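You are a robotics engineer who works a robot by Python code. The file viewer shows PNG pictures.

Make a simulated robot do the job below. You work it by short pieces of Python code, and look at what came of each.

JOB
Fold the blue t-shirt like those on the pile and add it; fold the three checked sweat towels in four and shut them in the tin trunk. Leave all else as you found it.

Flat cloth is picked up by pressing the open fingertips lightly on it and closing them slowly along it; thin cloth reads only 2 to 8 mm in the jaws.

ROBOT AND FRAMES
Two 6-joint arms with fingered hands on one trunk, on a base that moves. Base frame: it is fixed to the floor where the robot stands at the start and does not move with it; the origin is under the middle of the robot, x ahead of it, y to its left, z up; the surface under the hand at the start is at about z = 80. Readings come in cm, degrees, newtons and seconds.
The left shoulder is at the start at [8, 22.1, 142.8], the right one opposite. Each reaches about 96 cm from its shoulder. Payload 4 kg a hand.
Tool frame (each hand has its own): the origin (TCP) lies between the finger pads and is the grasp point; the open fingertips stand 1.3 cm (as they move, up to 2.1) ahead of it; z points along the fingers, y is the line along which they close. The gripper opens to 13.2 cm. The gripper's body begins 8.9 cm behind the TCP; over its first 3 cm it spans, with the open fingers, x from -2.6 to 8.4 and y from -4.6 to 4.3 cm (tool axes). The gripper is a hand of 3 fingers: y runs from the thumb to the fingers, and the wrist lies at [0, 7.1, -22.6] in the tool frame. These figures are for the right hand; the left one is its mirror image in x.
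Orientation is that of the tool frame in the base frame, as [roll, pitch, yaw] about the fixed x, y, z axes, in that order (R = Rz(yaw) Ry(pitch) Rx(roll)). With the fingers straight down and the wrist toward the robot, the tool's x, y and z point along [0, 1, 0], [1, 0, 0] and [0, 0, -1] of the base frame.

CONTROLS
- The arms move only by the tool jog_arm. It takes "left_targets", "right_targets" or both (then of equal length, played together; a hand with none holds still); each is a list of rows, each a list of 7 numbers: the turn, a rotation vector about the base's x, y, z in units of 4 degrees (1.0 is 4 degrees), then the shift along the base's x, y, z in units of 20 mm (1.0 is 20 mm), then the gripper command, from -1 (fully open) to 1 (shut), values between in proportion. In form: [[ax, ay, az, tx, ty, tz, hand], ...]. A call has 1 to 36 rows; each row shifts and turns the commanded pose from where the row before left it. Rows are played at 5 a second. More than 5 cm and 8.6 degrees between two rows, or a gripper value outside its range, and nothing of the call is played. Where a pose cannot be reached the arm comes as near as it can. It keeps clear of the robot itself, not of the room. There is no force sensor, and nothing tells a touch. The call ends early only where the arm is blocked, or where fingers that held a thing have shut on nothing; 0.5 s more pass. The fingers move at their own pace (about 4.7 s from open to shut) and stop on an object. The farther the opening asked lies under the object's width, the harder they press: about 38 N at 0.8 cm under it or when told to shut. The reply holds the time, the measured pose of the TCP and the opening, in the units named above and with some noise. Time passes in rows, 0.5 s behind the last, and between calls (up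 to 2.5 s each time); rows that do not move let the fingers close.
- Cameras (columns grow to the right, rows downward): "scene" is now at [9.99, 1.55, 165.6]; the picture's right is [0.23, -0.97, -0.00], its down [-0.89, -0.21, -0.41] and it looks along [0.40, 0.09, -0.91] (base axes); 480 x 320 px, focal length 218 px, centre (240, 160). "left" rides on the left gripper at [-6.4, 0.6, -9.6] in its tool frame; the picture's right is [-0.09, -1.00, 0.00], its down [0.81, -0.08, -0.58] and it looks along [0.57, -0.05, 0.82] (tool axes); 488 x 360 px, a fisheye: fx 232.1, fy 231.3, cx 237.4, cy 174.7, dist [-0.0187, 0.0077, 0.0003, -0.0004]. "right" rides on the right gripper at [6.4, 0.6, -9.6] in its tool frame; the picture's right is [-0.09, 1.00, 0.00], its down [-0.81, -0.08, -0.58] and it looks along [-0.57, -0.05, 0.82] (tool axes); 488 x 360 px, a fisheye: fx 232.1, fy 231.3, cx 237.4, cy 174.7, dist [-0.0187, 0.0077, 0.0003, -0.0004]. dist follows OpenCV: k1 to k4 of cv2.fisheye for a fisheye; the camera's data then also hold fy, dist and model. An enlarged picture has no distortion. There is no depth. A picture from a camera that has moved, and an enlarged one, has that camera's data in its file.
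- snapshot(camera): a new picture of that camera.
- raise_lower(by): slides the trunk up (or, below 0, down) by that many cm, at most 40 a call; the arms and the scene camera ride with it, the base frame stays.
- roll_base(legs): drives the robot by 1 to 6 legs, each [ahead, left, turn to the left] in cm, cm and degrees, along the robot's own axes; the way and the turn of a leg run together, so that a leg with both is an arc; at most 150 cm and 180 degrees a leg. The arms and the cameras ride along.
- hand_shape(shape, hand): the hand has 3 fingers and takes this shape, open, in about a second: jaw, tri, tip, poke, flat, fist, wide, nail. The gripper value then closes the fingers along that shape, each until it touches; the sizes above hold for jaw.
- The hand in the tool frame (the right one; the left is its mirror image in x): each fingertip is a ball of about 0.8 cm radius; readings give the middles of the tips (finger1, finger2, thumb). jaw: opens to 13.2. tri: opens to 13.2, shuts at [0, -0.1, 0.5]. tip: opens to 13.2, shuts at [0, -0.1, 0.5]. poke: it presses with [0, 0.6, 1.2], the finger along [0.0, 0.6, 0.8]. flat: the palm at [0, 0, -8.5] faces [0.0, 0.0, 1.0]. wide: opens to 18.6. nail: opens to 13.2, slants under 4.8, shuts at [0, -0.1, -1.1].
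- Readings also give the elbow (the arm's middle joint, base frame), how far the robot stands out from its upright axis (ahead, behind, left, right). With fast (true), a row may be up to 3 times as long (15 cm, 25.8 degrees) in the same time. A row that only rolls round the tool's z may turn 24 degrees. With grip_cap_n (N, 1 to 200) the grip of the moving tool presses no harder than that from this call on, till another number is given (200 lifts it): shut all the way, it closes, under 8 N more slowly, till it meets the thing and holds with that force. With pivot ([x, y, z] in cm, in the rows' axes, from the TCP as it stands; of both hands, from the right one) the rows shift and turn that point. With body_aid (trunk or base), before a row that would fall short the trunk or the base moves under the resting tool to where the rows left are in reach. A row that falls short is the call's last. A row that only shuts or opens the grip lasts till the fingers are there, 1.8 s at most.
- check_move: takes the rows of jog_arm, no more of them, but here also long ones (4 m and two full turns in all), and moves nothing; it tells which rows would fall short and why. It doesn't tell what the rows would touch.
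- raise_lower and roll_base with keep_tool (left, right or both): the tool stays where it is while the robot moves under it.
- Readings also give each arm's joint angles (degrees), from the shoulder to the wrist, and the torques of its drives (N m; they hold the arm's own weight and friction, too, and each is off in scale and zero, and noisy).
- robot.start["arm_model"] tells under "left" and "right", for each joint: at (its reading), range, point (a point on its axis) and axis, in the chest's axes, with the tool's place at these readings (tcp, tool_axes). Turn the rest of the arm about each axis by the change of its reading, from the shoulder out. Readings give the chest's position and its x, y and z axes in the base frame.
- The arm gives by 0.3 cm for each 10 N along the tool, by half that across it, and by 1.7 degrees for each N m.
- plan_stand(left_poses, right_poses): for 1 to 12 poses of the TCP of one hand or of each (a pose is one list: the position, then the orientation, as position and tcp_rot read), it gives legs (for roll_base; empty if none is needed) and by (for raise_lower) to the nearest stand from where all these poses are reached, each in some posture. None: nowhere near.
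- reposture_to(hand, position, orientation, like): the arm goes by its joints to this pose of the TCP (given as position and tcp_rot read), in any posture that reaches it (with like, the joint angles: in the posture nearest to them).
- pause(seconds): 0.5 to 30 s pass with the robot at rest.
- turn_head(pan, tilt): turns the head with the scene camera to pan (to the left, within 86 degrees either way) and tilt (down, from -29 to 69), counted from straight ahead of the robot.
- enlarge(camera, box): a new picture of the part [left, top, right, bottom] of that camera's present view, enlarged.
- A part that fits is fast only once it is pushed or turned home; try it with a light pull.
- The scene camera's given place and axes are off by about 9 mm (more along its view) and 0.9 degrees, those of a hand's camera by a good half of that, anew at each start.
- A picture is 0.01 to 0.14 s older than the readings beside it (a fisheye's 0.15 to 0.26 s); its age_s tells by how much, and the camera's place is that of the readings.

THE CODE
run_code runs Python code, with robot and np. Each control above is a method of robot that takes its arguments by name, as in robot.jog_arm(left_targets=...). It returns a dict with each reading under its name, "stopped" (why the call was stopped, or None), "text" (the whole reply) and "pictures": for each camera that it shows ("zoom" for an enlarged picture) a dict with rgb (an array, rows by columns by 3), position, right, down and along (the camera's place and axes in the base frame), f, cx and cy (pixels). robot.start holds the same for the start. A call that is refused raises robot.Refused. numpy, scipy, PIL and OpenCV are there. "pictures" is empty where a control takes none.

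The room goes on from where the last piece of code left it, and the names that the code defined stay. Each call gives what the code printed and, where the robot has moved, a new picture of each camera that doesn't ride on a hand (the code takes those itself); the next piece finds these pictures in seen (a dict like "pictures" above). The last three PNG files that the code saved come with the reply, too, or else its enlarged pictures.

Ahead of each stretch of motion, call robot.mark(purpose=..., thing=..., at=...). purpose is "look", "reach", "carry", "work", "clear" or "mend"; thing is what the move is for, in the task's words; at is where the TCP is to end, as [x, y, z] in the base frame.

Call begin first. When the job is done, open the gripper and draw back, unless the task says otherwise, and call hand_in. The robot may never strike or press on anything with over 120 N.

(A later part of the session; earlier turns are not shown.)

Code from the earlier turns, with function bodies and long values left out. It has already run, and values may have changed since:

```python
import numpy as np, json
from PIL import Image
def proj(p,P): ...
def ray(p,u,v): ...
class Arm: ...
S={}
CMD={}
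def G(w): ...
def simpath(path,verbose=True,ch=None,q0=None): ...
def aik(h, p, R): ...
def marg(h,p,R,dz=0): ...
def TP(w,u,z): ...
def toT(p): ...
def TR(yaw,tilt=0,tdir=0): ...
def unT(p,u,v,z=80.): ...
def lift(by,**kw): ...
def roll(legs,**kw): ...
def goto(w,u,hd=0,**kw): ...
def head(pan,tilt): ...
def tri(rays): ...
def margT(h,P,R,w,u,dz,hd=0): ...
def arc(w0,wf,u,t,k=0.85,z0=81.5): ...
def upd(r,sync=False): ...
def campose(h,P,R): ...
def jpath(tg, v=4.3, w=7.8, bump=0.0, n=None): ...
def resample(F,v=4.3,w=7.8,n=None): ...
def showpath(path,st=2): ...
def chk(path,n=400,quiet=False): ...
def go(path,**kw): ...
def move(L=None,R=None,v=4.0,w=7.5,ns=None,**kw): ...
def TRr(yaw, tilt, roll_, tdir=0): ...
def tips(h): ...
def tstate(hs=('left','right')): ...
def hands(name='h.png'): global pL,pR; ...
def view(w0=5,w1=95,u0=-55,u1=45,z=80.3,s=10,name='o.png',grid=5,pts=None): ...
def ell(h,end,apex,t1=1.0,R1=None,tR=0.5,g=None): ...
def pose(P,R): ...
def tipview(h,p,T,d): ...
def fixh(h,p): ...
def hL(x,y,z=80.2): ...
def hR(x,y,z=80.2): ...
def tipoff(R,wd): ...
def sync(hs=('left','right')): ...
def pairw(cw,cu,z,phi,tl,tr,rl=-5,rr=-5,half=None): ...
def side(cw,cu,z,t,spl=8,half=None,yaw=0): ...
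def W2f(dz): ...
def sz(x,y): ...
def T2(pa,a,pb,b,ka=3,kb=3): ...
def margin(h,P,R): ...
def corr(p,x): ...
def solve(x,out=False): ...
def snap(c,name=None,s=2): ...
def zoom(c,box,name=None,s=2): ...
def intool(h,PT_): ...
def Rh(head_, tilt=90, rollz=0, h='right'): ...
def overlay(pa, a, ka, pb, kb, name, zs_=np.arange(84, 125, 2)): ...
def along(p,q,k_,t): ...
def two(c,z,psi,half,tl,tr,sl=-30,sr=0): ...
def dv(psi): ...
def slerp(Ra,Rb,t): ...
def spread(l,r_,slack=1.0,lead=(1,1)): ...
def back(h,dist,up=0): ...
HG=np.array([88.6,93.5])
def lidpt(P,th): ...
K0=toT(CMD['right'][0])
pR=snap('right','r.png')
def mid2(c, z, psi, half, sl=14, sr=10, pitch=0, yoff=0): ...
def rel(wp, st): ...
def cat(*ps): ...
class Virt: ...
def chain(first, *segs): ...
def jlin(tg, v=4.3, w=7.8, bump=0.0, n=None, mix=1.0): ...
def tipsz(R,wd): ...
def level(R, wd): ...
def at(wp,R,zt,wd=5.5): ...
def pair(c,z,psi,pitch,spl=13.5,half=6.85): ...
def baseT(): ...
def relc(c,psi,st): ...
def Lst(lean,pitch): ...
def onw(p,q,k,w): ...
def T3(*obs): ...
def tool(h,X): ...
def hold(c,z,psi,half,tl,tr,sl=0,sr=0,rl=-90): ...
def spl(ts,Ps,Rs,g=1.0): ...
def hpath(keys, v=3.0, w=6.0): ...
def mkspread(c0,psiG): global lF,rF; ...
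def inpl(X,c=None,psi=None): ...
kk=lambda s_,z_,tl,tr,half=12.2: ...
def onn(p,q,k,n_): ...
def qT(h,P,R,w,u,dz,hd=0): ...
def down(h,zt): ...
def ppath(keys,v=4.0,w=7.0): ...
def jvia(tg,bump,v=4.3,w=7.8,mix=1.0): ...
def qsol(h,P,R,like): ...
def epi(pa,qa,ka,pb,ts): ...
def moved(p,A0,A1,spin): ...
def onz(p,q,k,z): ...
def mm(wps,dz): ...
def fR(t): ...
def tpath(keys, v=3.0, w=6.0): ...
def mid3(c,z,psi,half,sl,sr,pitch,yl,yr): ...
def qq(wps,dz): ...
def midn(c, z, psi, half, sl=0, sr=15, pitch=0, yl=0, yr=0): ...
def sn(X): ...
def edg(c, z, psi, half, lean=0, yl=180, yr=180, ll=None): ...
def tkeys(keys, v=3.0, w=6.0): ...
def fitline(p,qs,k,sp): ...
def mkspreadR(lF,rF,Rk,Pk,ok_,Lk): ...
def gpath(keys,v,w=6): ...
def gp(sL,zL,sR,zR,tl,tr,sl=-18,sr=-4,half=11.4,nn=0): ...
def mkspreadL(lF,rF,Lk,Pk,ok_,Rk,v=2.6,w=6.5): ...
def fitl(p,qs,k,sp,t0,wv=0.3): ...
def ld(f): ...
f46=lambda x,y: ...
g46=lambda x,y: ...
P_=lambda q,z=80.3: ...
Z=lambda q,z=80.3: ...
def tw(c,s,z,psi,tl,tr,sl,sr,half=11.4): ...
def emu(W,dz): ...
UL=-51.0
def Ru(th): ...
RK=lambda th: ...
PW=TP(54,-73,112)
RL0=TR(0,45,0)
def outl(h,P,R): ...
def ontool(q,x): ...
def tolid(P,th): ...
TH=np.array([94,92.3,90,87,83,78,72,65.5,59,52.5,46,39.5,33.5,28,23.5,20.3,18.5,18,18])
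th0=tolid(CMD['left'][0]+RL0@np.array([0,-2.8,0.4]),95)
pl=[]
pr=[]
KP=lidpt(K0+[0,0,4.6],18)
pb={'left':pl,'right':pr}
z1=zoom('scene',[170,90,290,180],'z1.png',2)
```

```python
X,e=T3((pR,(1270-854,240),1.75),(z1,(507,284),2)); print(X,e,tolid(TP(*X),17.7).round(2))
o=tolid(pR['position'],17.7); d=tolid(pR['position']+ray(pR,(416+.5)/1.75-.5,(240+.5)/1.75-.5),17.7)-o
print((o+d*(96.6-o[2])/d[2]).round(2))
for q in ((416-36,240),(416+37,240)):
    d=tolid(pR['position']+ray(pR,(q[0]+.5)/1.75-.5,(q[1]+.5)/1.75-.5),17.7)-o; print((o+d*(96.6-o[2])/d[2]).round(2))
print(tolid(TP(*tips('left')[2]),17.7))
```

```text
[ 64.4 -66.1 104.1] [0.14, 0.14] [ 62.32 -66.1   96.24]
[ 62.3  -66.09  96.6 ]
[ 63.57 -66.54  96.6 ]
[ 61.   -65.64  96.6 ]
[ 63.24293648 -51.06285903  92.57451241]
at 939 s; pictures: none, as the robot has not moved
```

```python
K1=np.array([62.3,-66.1,95.6]); TH1=17.7
robot.mark(purpose='reach',thing='knob of the trunk lid',at=[float(x) for x in lidpt(K1,TH1)])
print(move(R=[(lidpt(K1+[0,0,1.2],TH1),RK(TH1),G(4.3)),(lidpt(K1,TH1),None,G(4.0)),(None,None,1.0)],v=1.8,grip_cap_n=25))
tstate(); hands()
```

```text
True
left T [ 64.59 -51.02 102.62] cmd-meas [ 0.11  0.02 -0.08] w 2.66 tipz [103.7  103.71  99.76] tq [0.04, 11.33, 0.03, 7.98, 0.04, 0.71, 0.02]
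right T [ 64.21 -66.   103.43] cmd-meas [-0.03 -0.1   0.07] w 1.29 tipz [102.61 102.4  101.98] tq [-1.03, 32.68, -0.07, 10.04, 0.0, -0.38, -0.32]
at 942 s; pictures: scene, h.png
```

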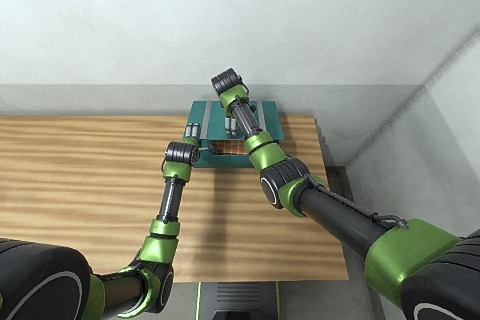

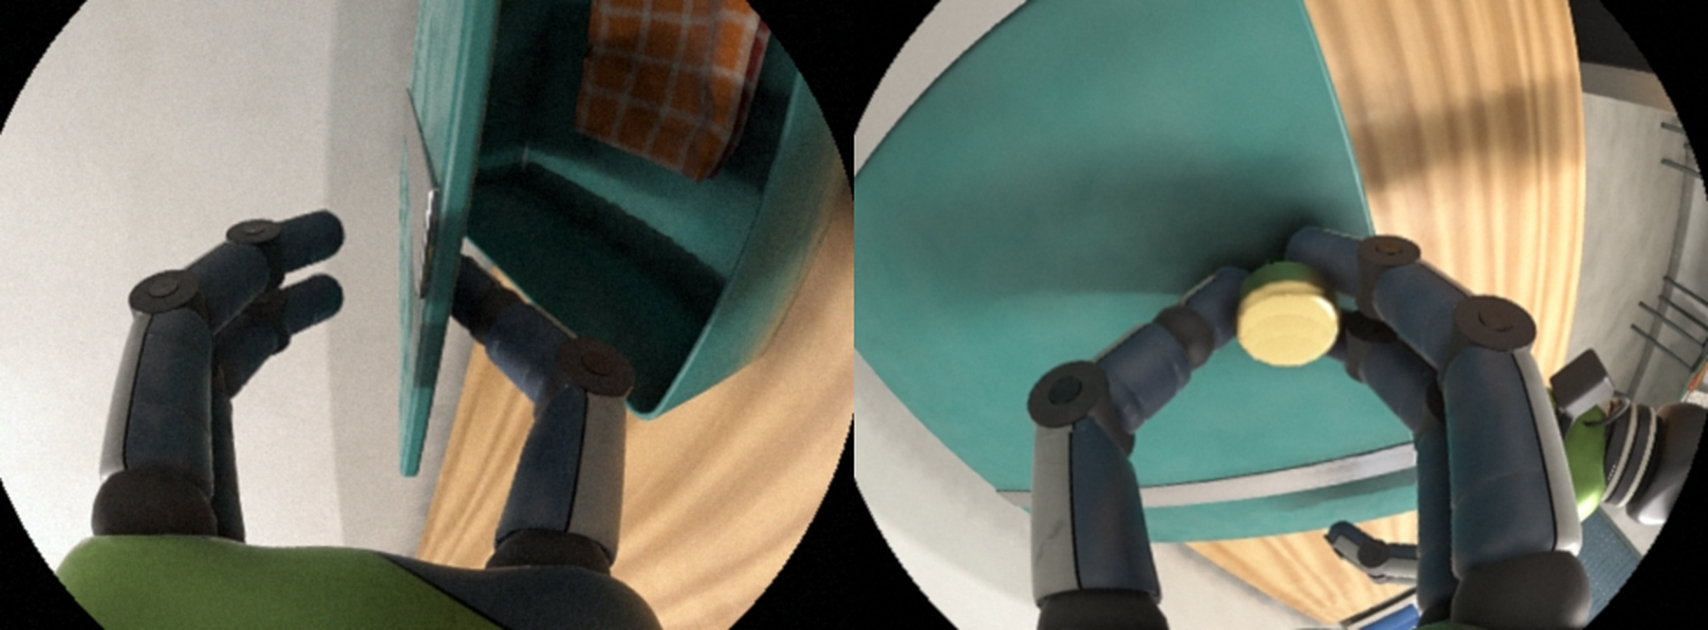

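```python
K2=tolid(CMD['right'][0],18.4); print(K2.round(2))
L0=toT(CMD['left'][0]); g0=CMD['left'][2]
LP=[(-1.5,0.2),(-4.2,0.7),(-7.4,1.4),(-10.5,2.3),(-13.2,3.3),(-15.4,4.3),(-17,5.2),(-18,5.8),(-18.5,6.1),(-18.6,6.2),(-18.6,6.2)]
TT=[70,70,69,67,64,61,58,56,55,55,55]
GG=[g0,g0,G(3.6),G(5),G(6.5),G(8),G(9.5),G(11),G(12.4),-1,-1]
THR=[18.4,18.4,18.4,17.0,14.0,10.5,7.0,4.0,1.9,0.6,-0.2]
pc={'left':[[TP(L0[0]+a,UL,L0[2]+b),TR(0,t,0),g] for (a,b),t,g in zip(LP,TT,GG)],
    'right':[[lidpt(K2,th),RK(th-0.7),1.0] for th in THR]}
simpath(pc); print(toT(pc['right'][-1][0]).round(2))
robot.mark(purpose='work',thing='lid of the tin trunk',at=[float(x) for x in pc['right'][-1][0]])
print(go(pc)); tstate(); hands()
z1=zoom('scene',[170,90,290,180],'z1.png',2)
```

```text
[ 62.28 -66.1   95.28]
left rows 11 maxerr 0.02 bad [] qmin [ -12.  -23.    0.  105.   -5. -100.    8.] qmax [ -7.  -6.   0. 137.  -3. -70.  11.] end [ -12.  -23.    0.  137.   -3. -100.   11.] step 6
right rows 11 maxerr 0.02 bad [] qmin [ -31.   22.    0.   61.  -30.  -84. -142.] qmax [ -26.   38.    0.   71.  -17.  -65. -130.] end [ -31.   22.    0.   71.  -30.  -65. -130.] step 4
[ 62.27 -66.1   95.19]
True
left T [ 46.05 -51.07 108.78] cmd-meas [ 0.05  0.07 -0.04] w 13.07 tipz [113.75 113.67 101.58] tq [-0.54, 1.88, -0.58, 7.37, 0.22, 0.51, -0.03]
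right T [ 62.36 -66.03  95.14] cmd-meas [-0.09 -0.07  0.05] w 1.33 tipz [94.07 94.05 94.12] tq [-0.59, 23.89, -0.59, 9.94, -0.42, -0.19, -0.2]
at 945 s; pictures: scene, h.png, z1.png
```

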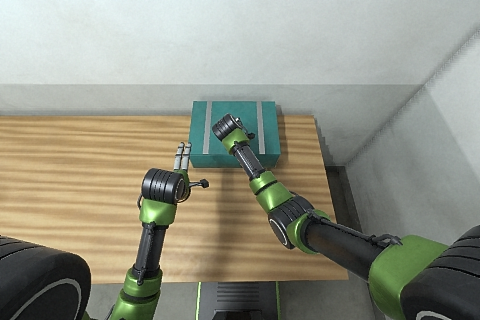

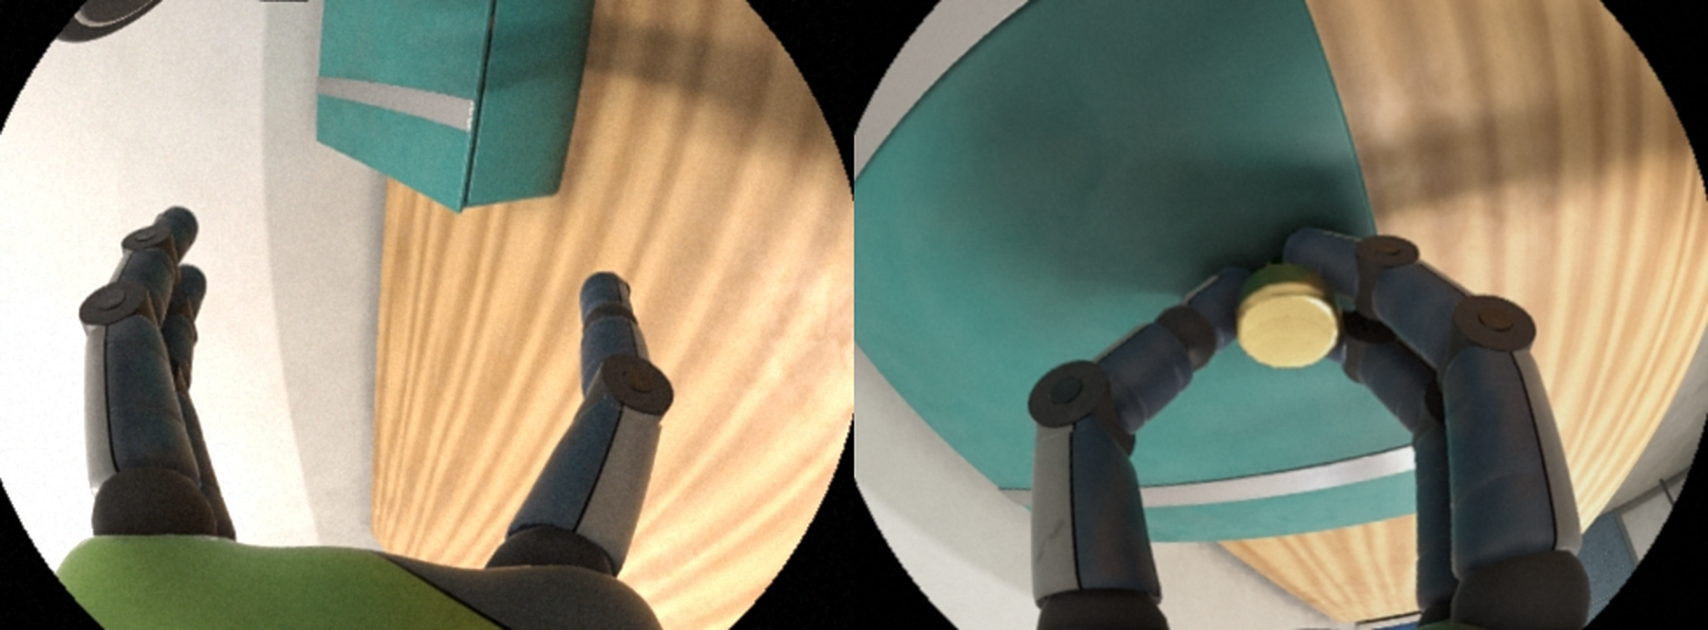

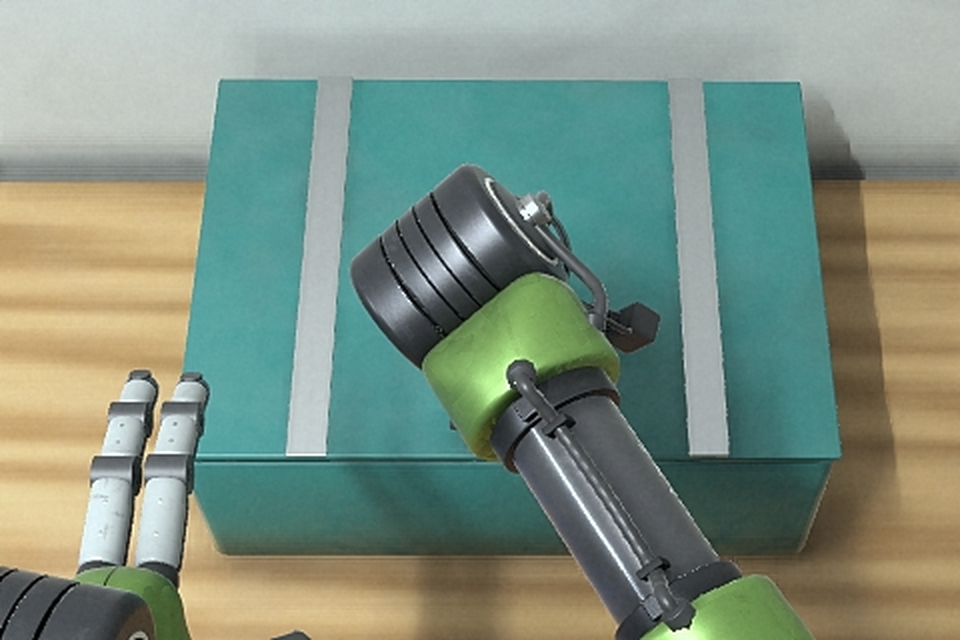

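```python
zb=zoom('left',[240,60,330,130],'zb.png',1)
R0=CMD['right'][1]; Kc=toT(CMD['right'][0])
PE=TP(47,-80,110)
robot.mark(purpose='clear',thing='knob of the trunk lid',at=[float(x) for x in PE])
print(move(R=[(None,None,G(4.6))],grip_cap_n=200))
print(S['right_gripper_width'])
if S['right_gripper_width']>3.8:
    pd=resample({'right':(lambda f:(lambda t:[f(t)[0],R0,G(4.6+8.6*np.clip((t-0.15)/0.85,0,1))]))(spl([0,0.25,0.6,1],[TP(*Kc),TP(Kc[0]-0.3,Kc[1]-0.2,100.5),TP(56.5,-71.5,106.5),PE],[R0]*4))},v=3.2)
    simpath(pd); showpath(pd,1); print(go(pd))
tstate()
za=zoom('left',[240,60,330,130],'za.png',1)
Image.fromarray(np.hstack([zb['rgb'],za['rgb']])).resize((1464,540),Image.LANCZOS).save('zz.png')
z1=zoom('scene',[170,90,290,180],'z1.png',2); hands()
```

```text
True
4.67
right rows 9 maxerr 0.00 bad [] qmin [ -30.   -2.    0.   76.  -29.  -91. -151.] qmax [ -23.   22.    0.  128.  -23.  -69. -132.] end [ -23.   -2.    0.  128.  -23.  -91. -151.] step 8
right [[62, -66, 98], [62, -67, 101], [60, -68, 104], [58, -70, 105], [56, -72, 107], [54, -74, 108], [52, -76, 109], [49, -78, 110], [47, -80, 110]]
True
left T [ 46.03 -51.15 108.8 ] cmd-meas [ 0.07  0.15 -0.06] w 13.07 tipz [113.77 113.69 101.6 ] tq [-0.48, 2.13, -0.36, 8.14, 0.1, 0.39, 0.06]
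right T [ 46.97 -79.96 110.1 ] cmd-meas [ 0.03 -0.04 -0.1 ] w 13.19 tipz [108.68 108.77 108.99] tq [-0.86, 13.04, 0.23, 8.77, -0.26, 0.14, -0.2]
at 949 s; pictures: scene, zz.png, z1.png, h.png
```

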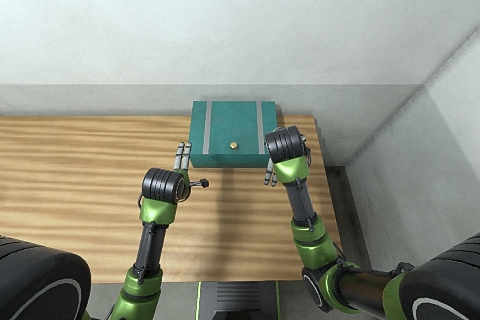

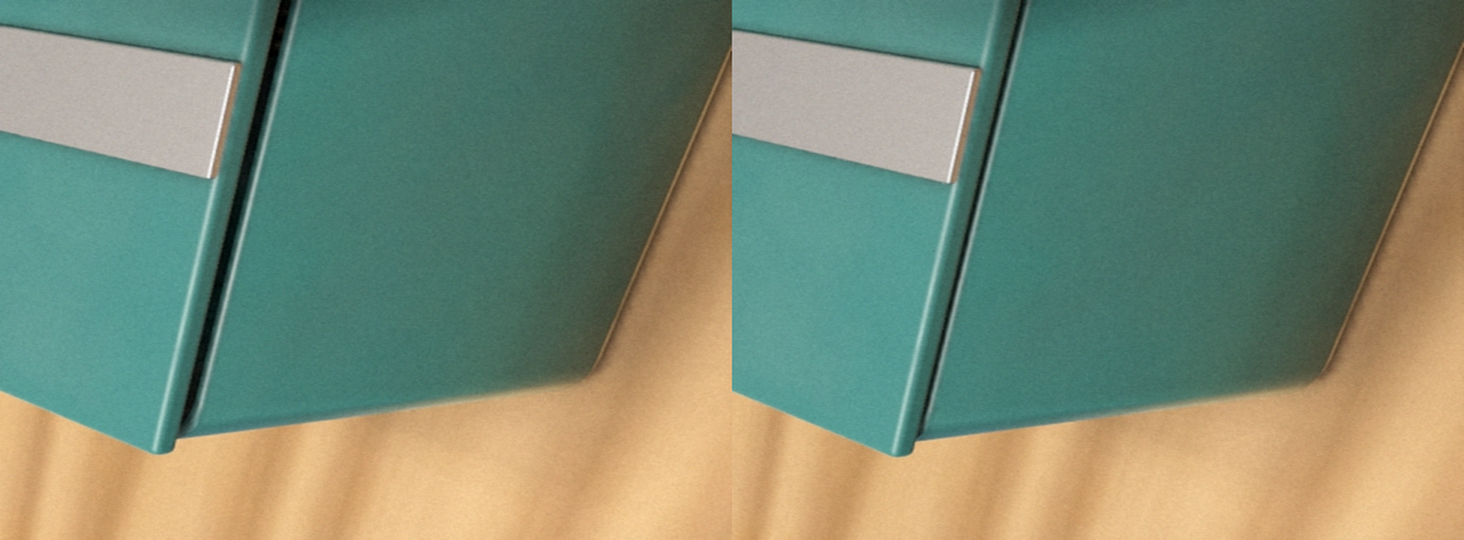

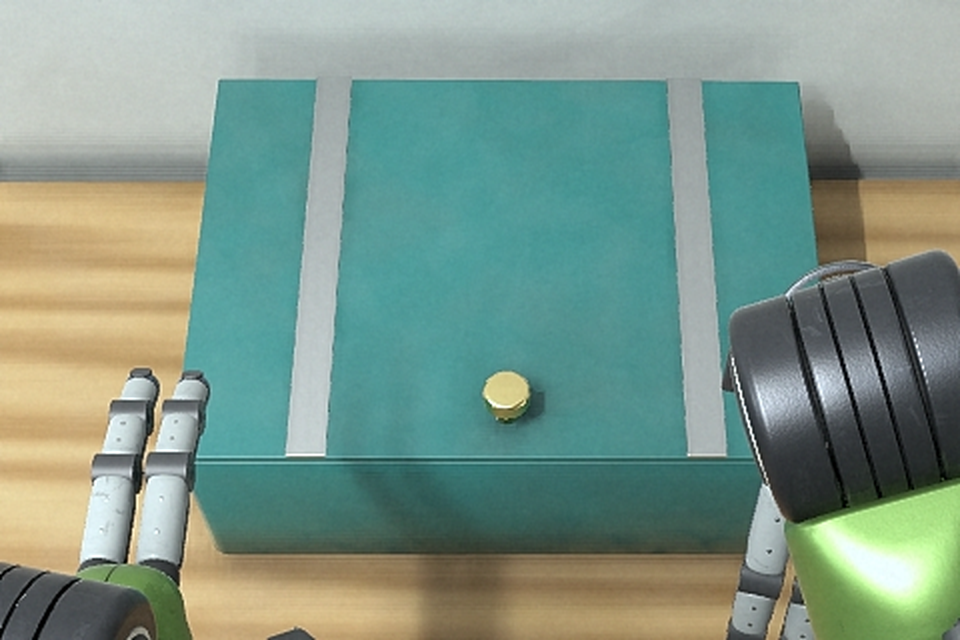

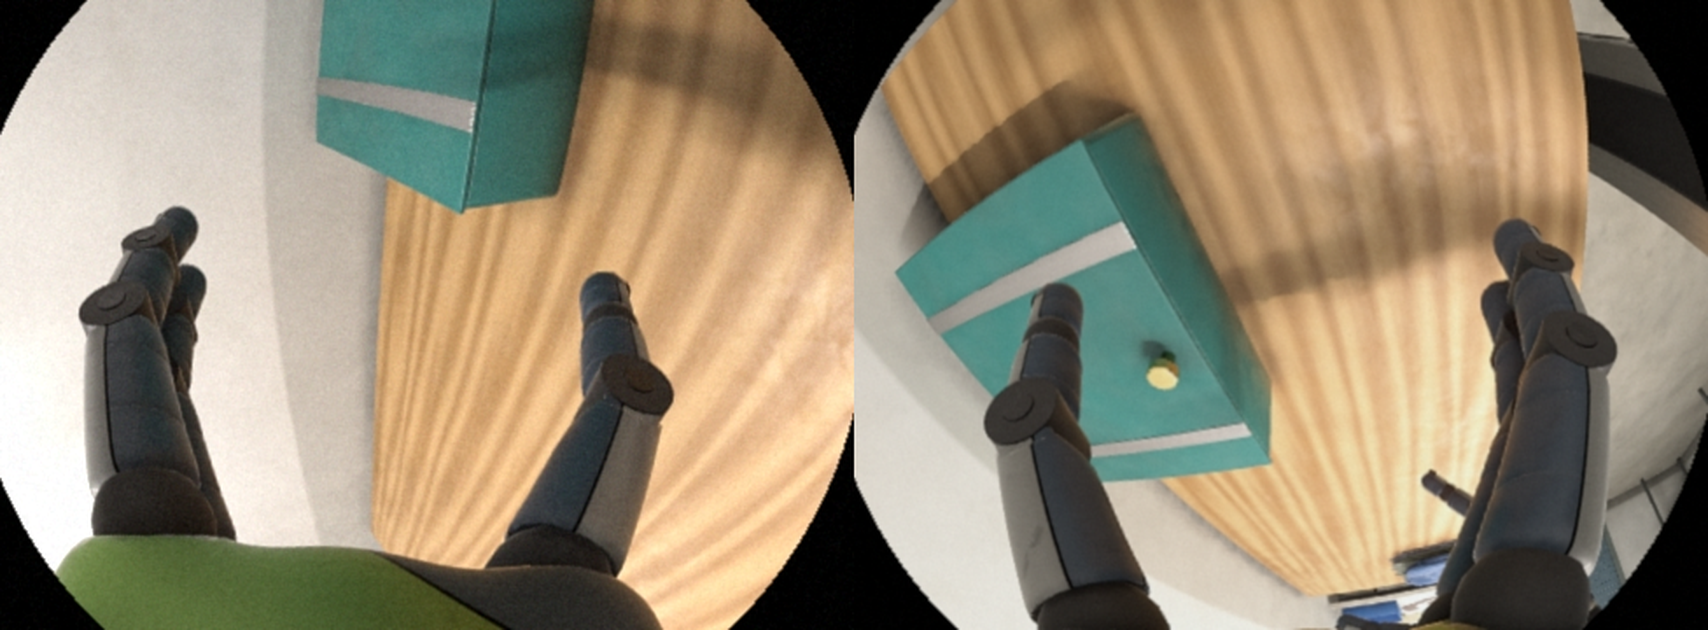

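```python
robot.mark(purpose='look',thing='pile of t-shirts',at=[float(x) for x in S['left_position']])
p=head(60,42)
p=snap('scene','s.png',3)
c=proj(p,np.array([TP(w,u,z) for w in(8,92) for u in(35,92) for z in (80,92)]))
b=[max(0,c[:,0].min()),max(0,c[:,1].min()),min(480,c[:,0].max()),min(320,c[:,1].max())]
z1=zoom('scene',[float(x) for x in b],'z1.png',2)
Image.fromarray(robot.start['pictures']['scene']['rgb']).resize((960,640),Image.LANCZOS).save('st.png')
```

```text
at 951 s; pictures: scene, s.png, z1.png, st.png
```

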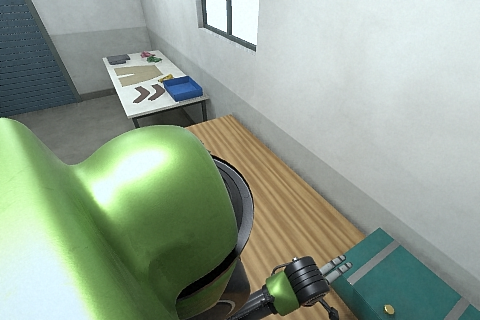

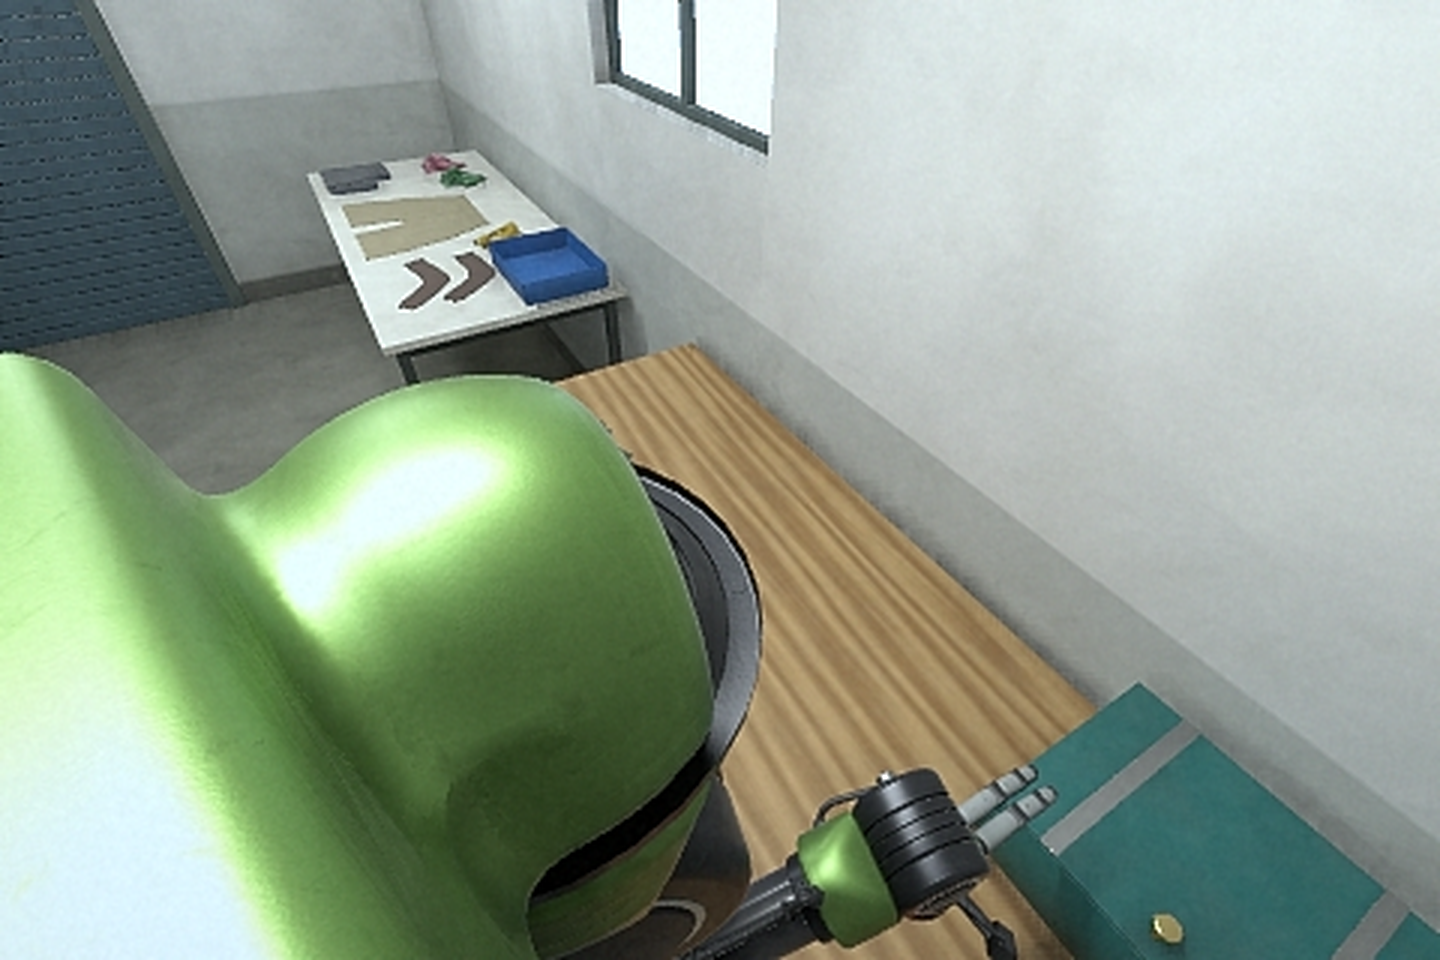

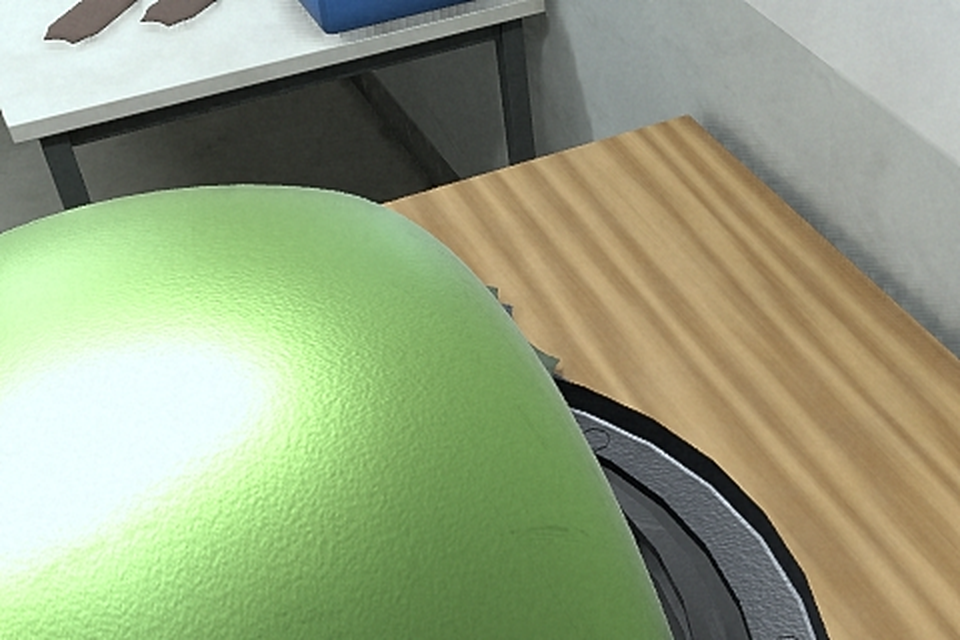

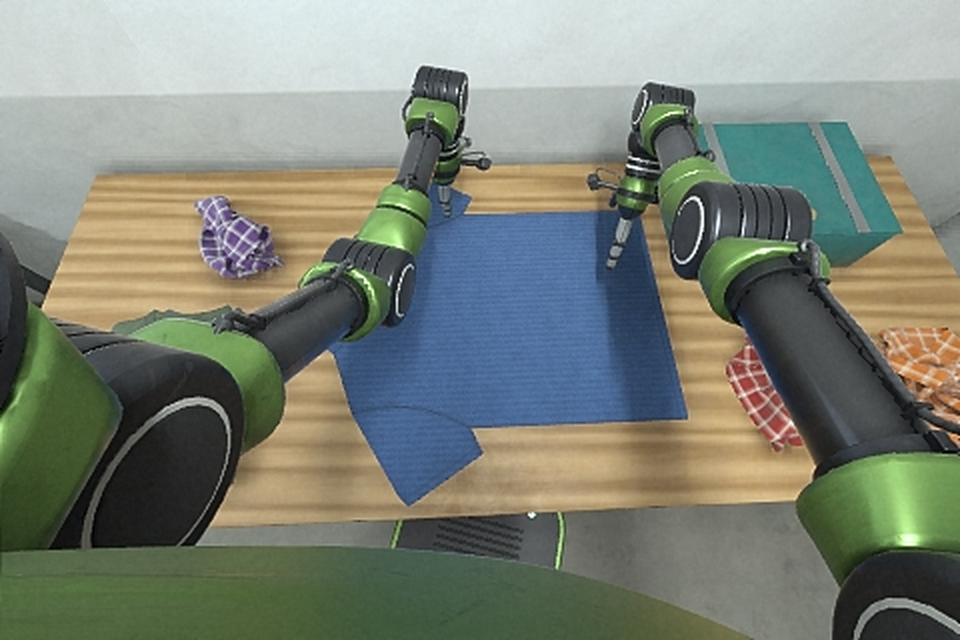

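```python
pR=snap('right')
c=proj(pR,np.array([TP(w,u,z) for w in(12,53) for u in(40,74) for z in (80,88)])); print(c.round())
z1=zoom('right',[290,290,380,358],'z1.png',2)
pL=snap('left')
print(proj(pL,np.array([TP(w,u,z) for w in(12,53) for u in(40,74) for z in (80,88)])).round())
```

```text
[[376. 298.]
 [380. 311.]
 [368. 316.]
 [371. 327.]
 [303. 318.]
 [305. 332.]
 [308. 332.]
 [309. 343.]]
[[322. 387.]
 [308. 400.]
 [296. 391.]
 [284. 401.]
 [260. 321.]
 [245. 331.]
 [249. 339.]
 [237. 347.]]
at 951 s; pictures: z1.png
```

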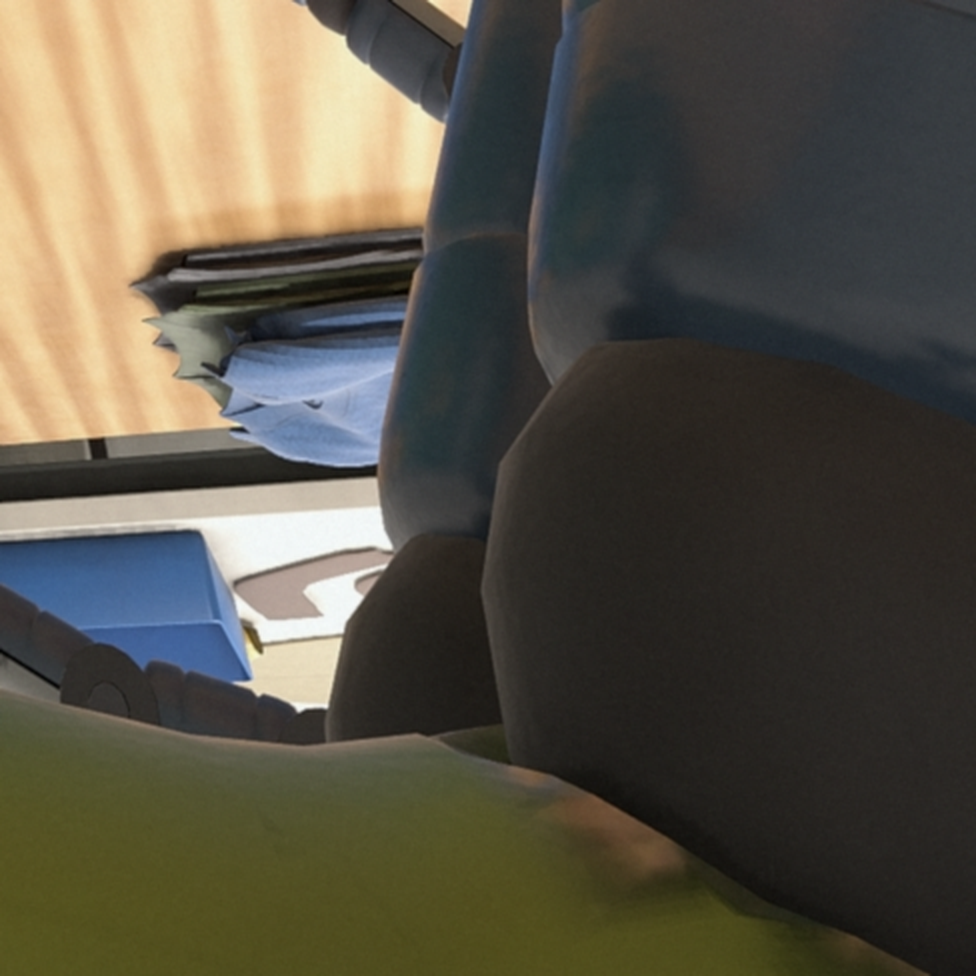

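Request:
hand_in()

```text
Handed in.
```

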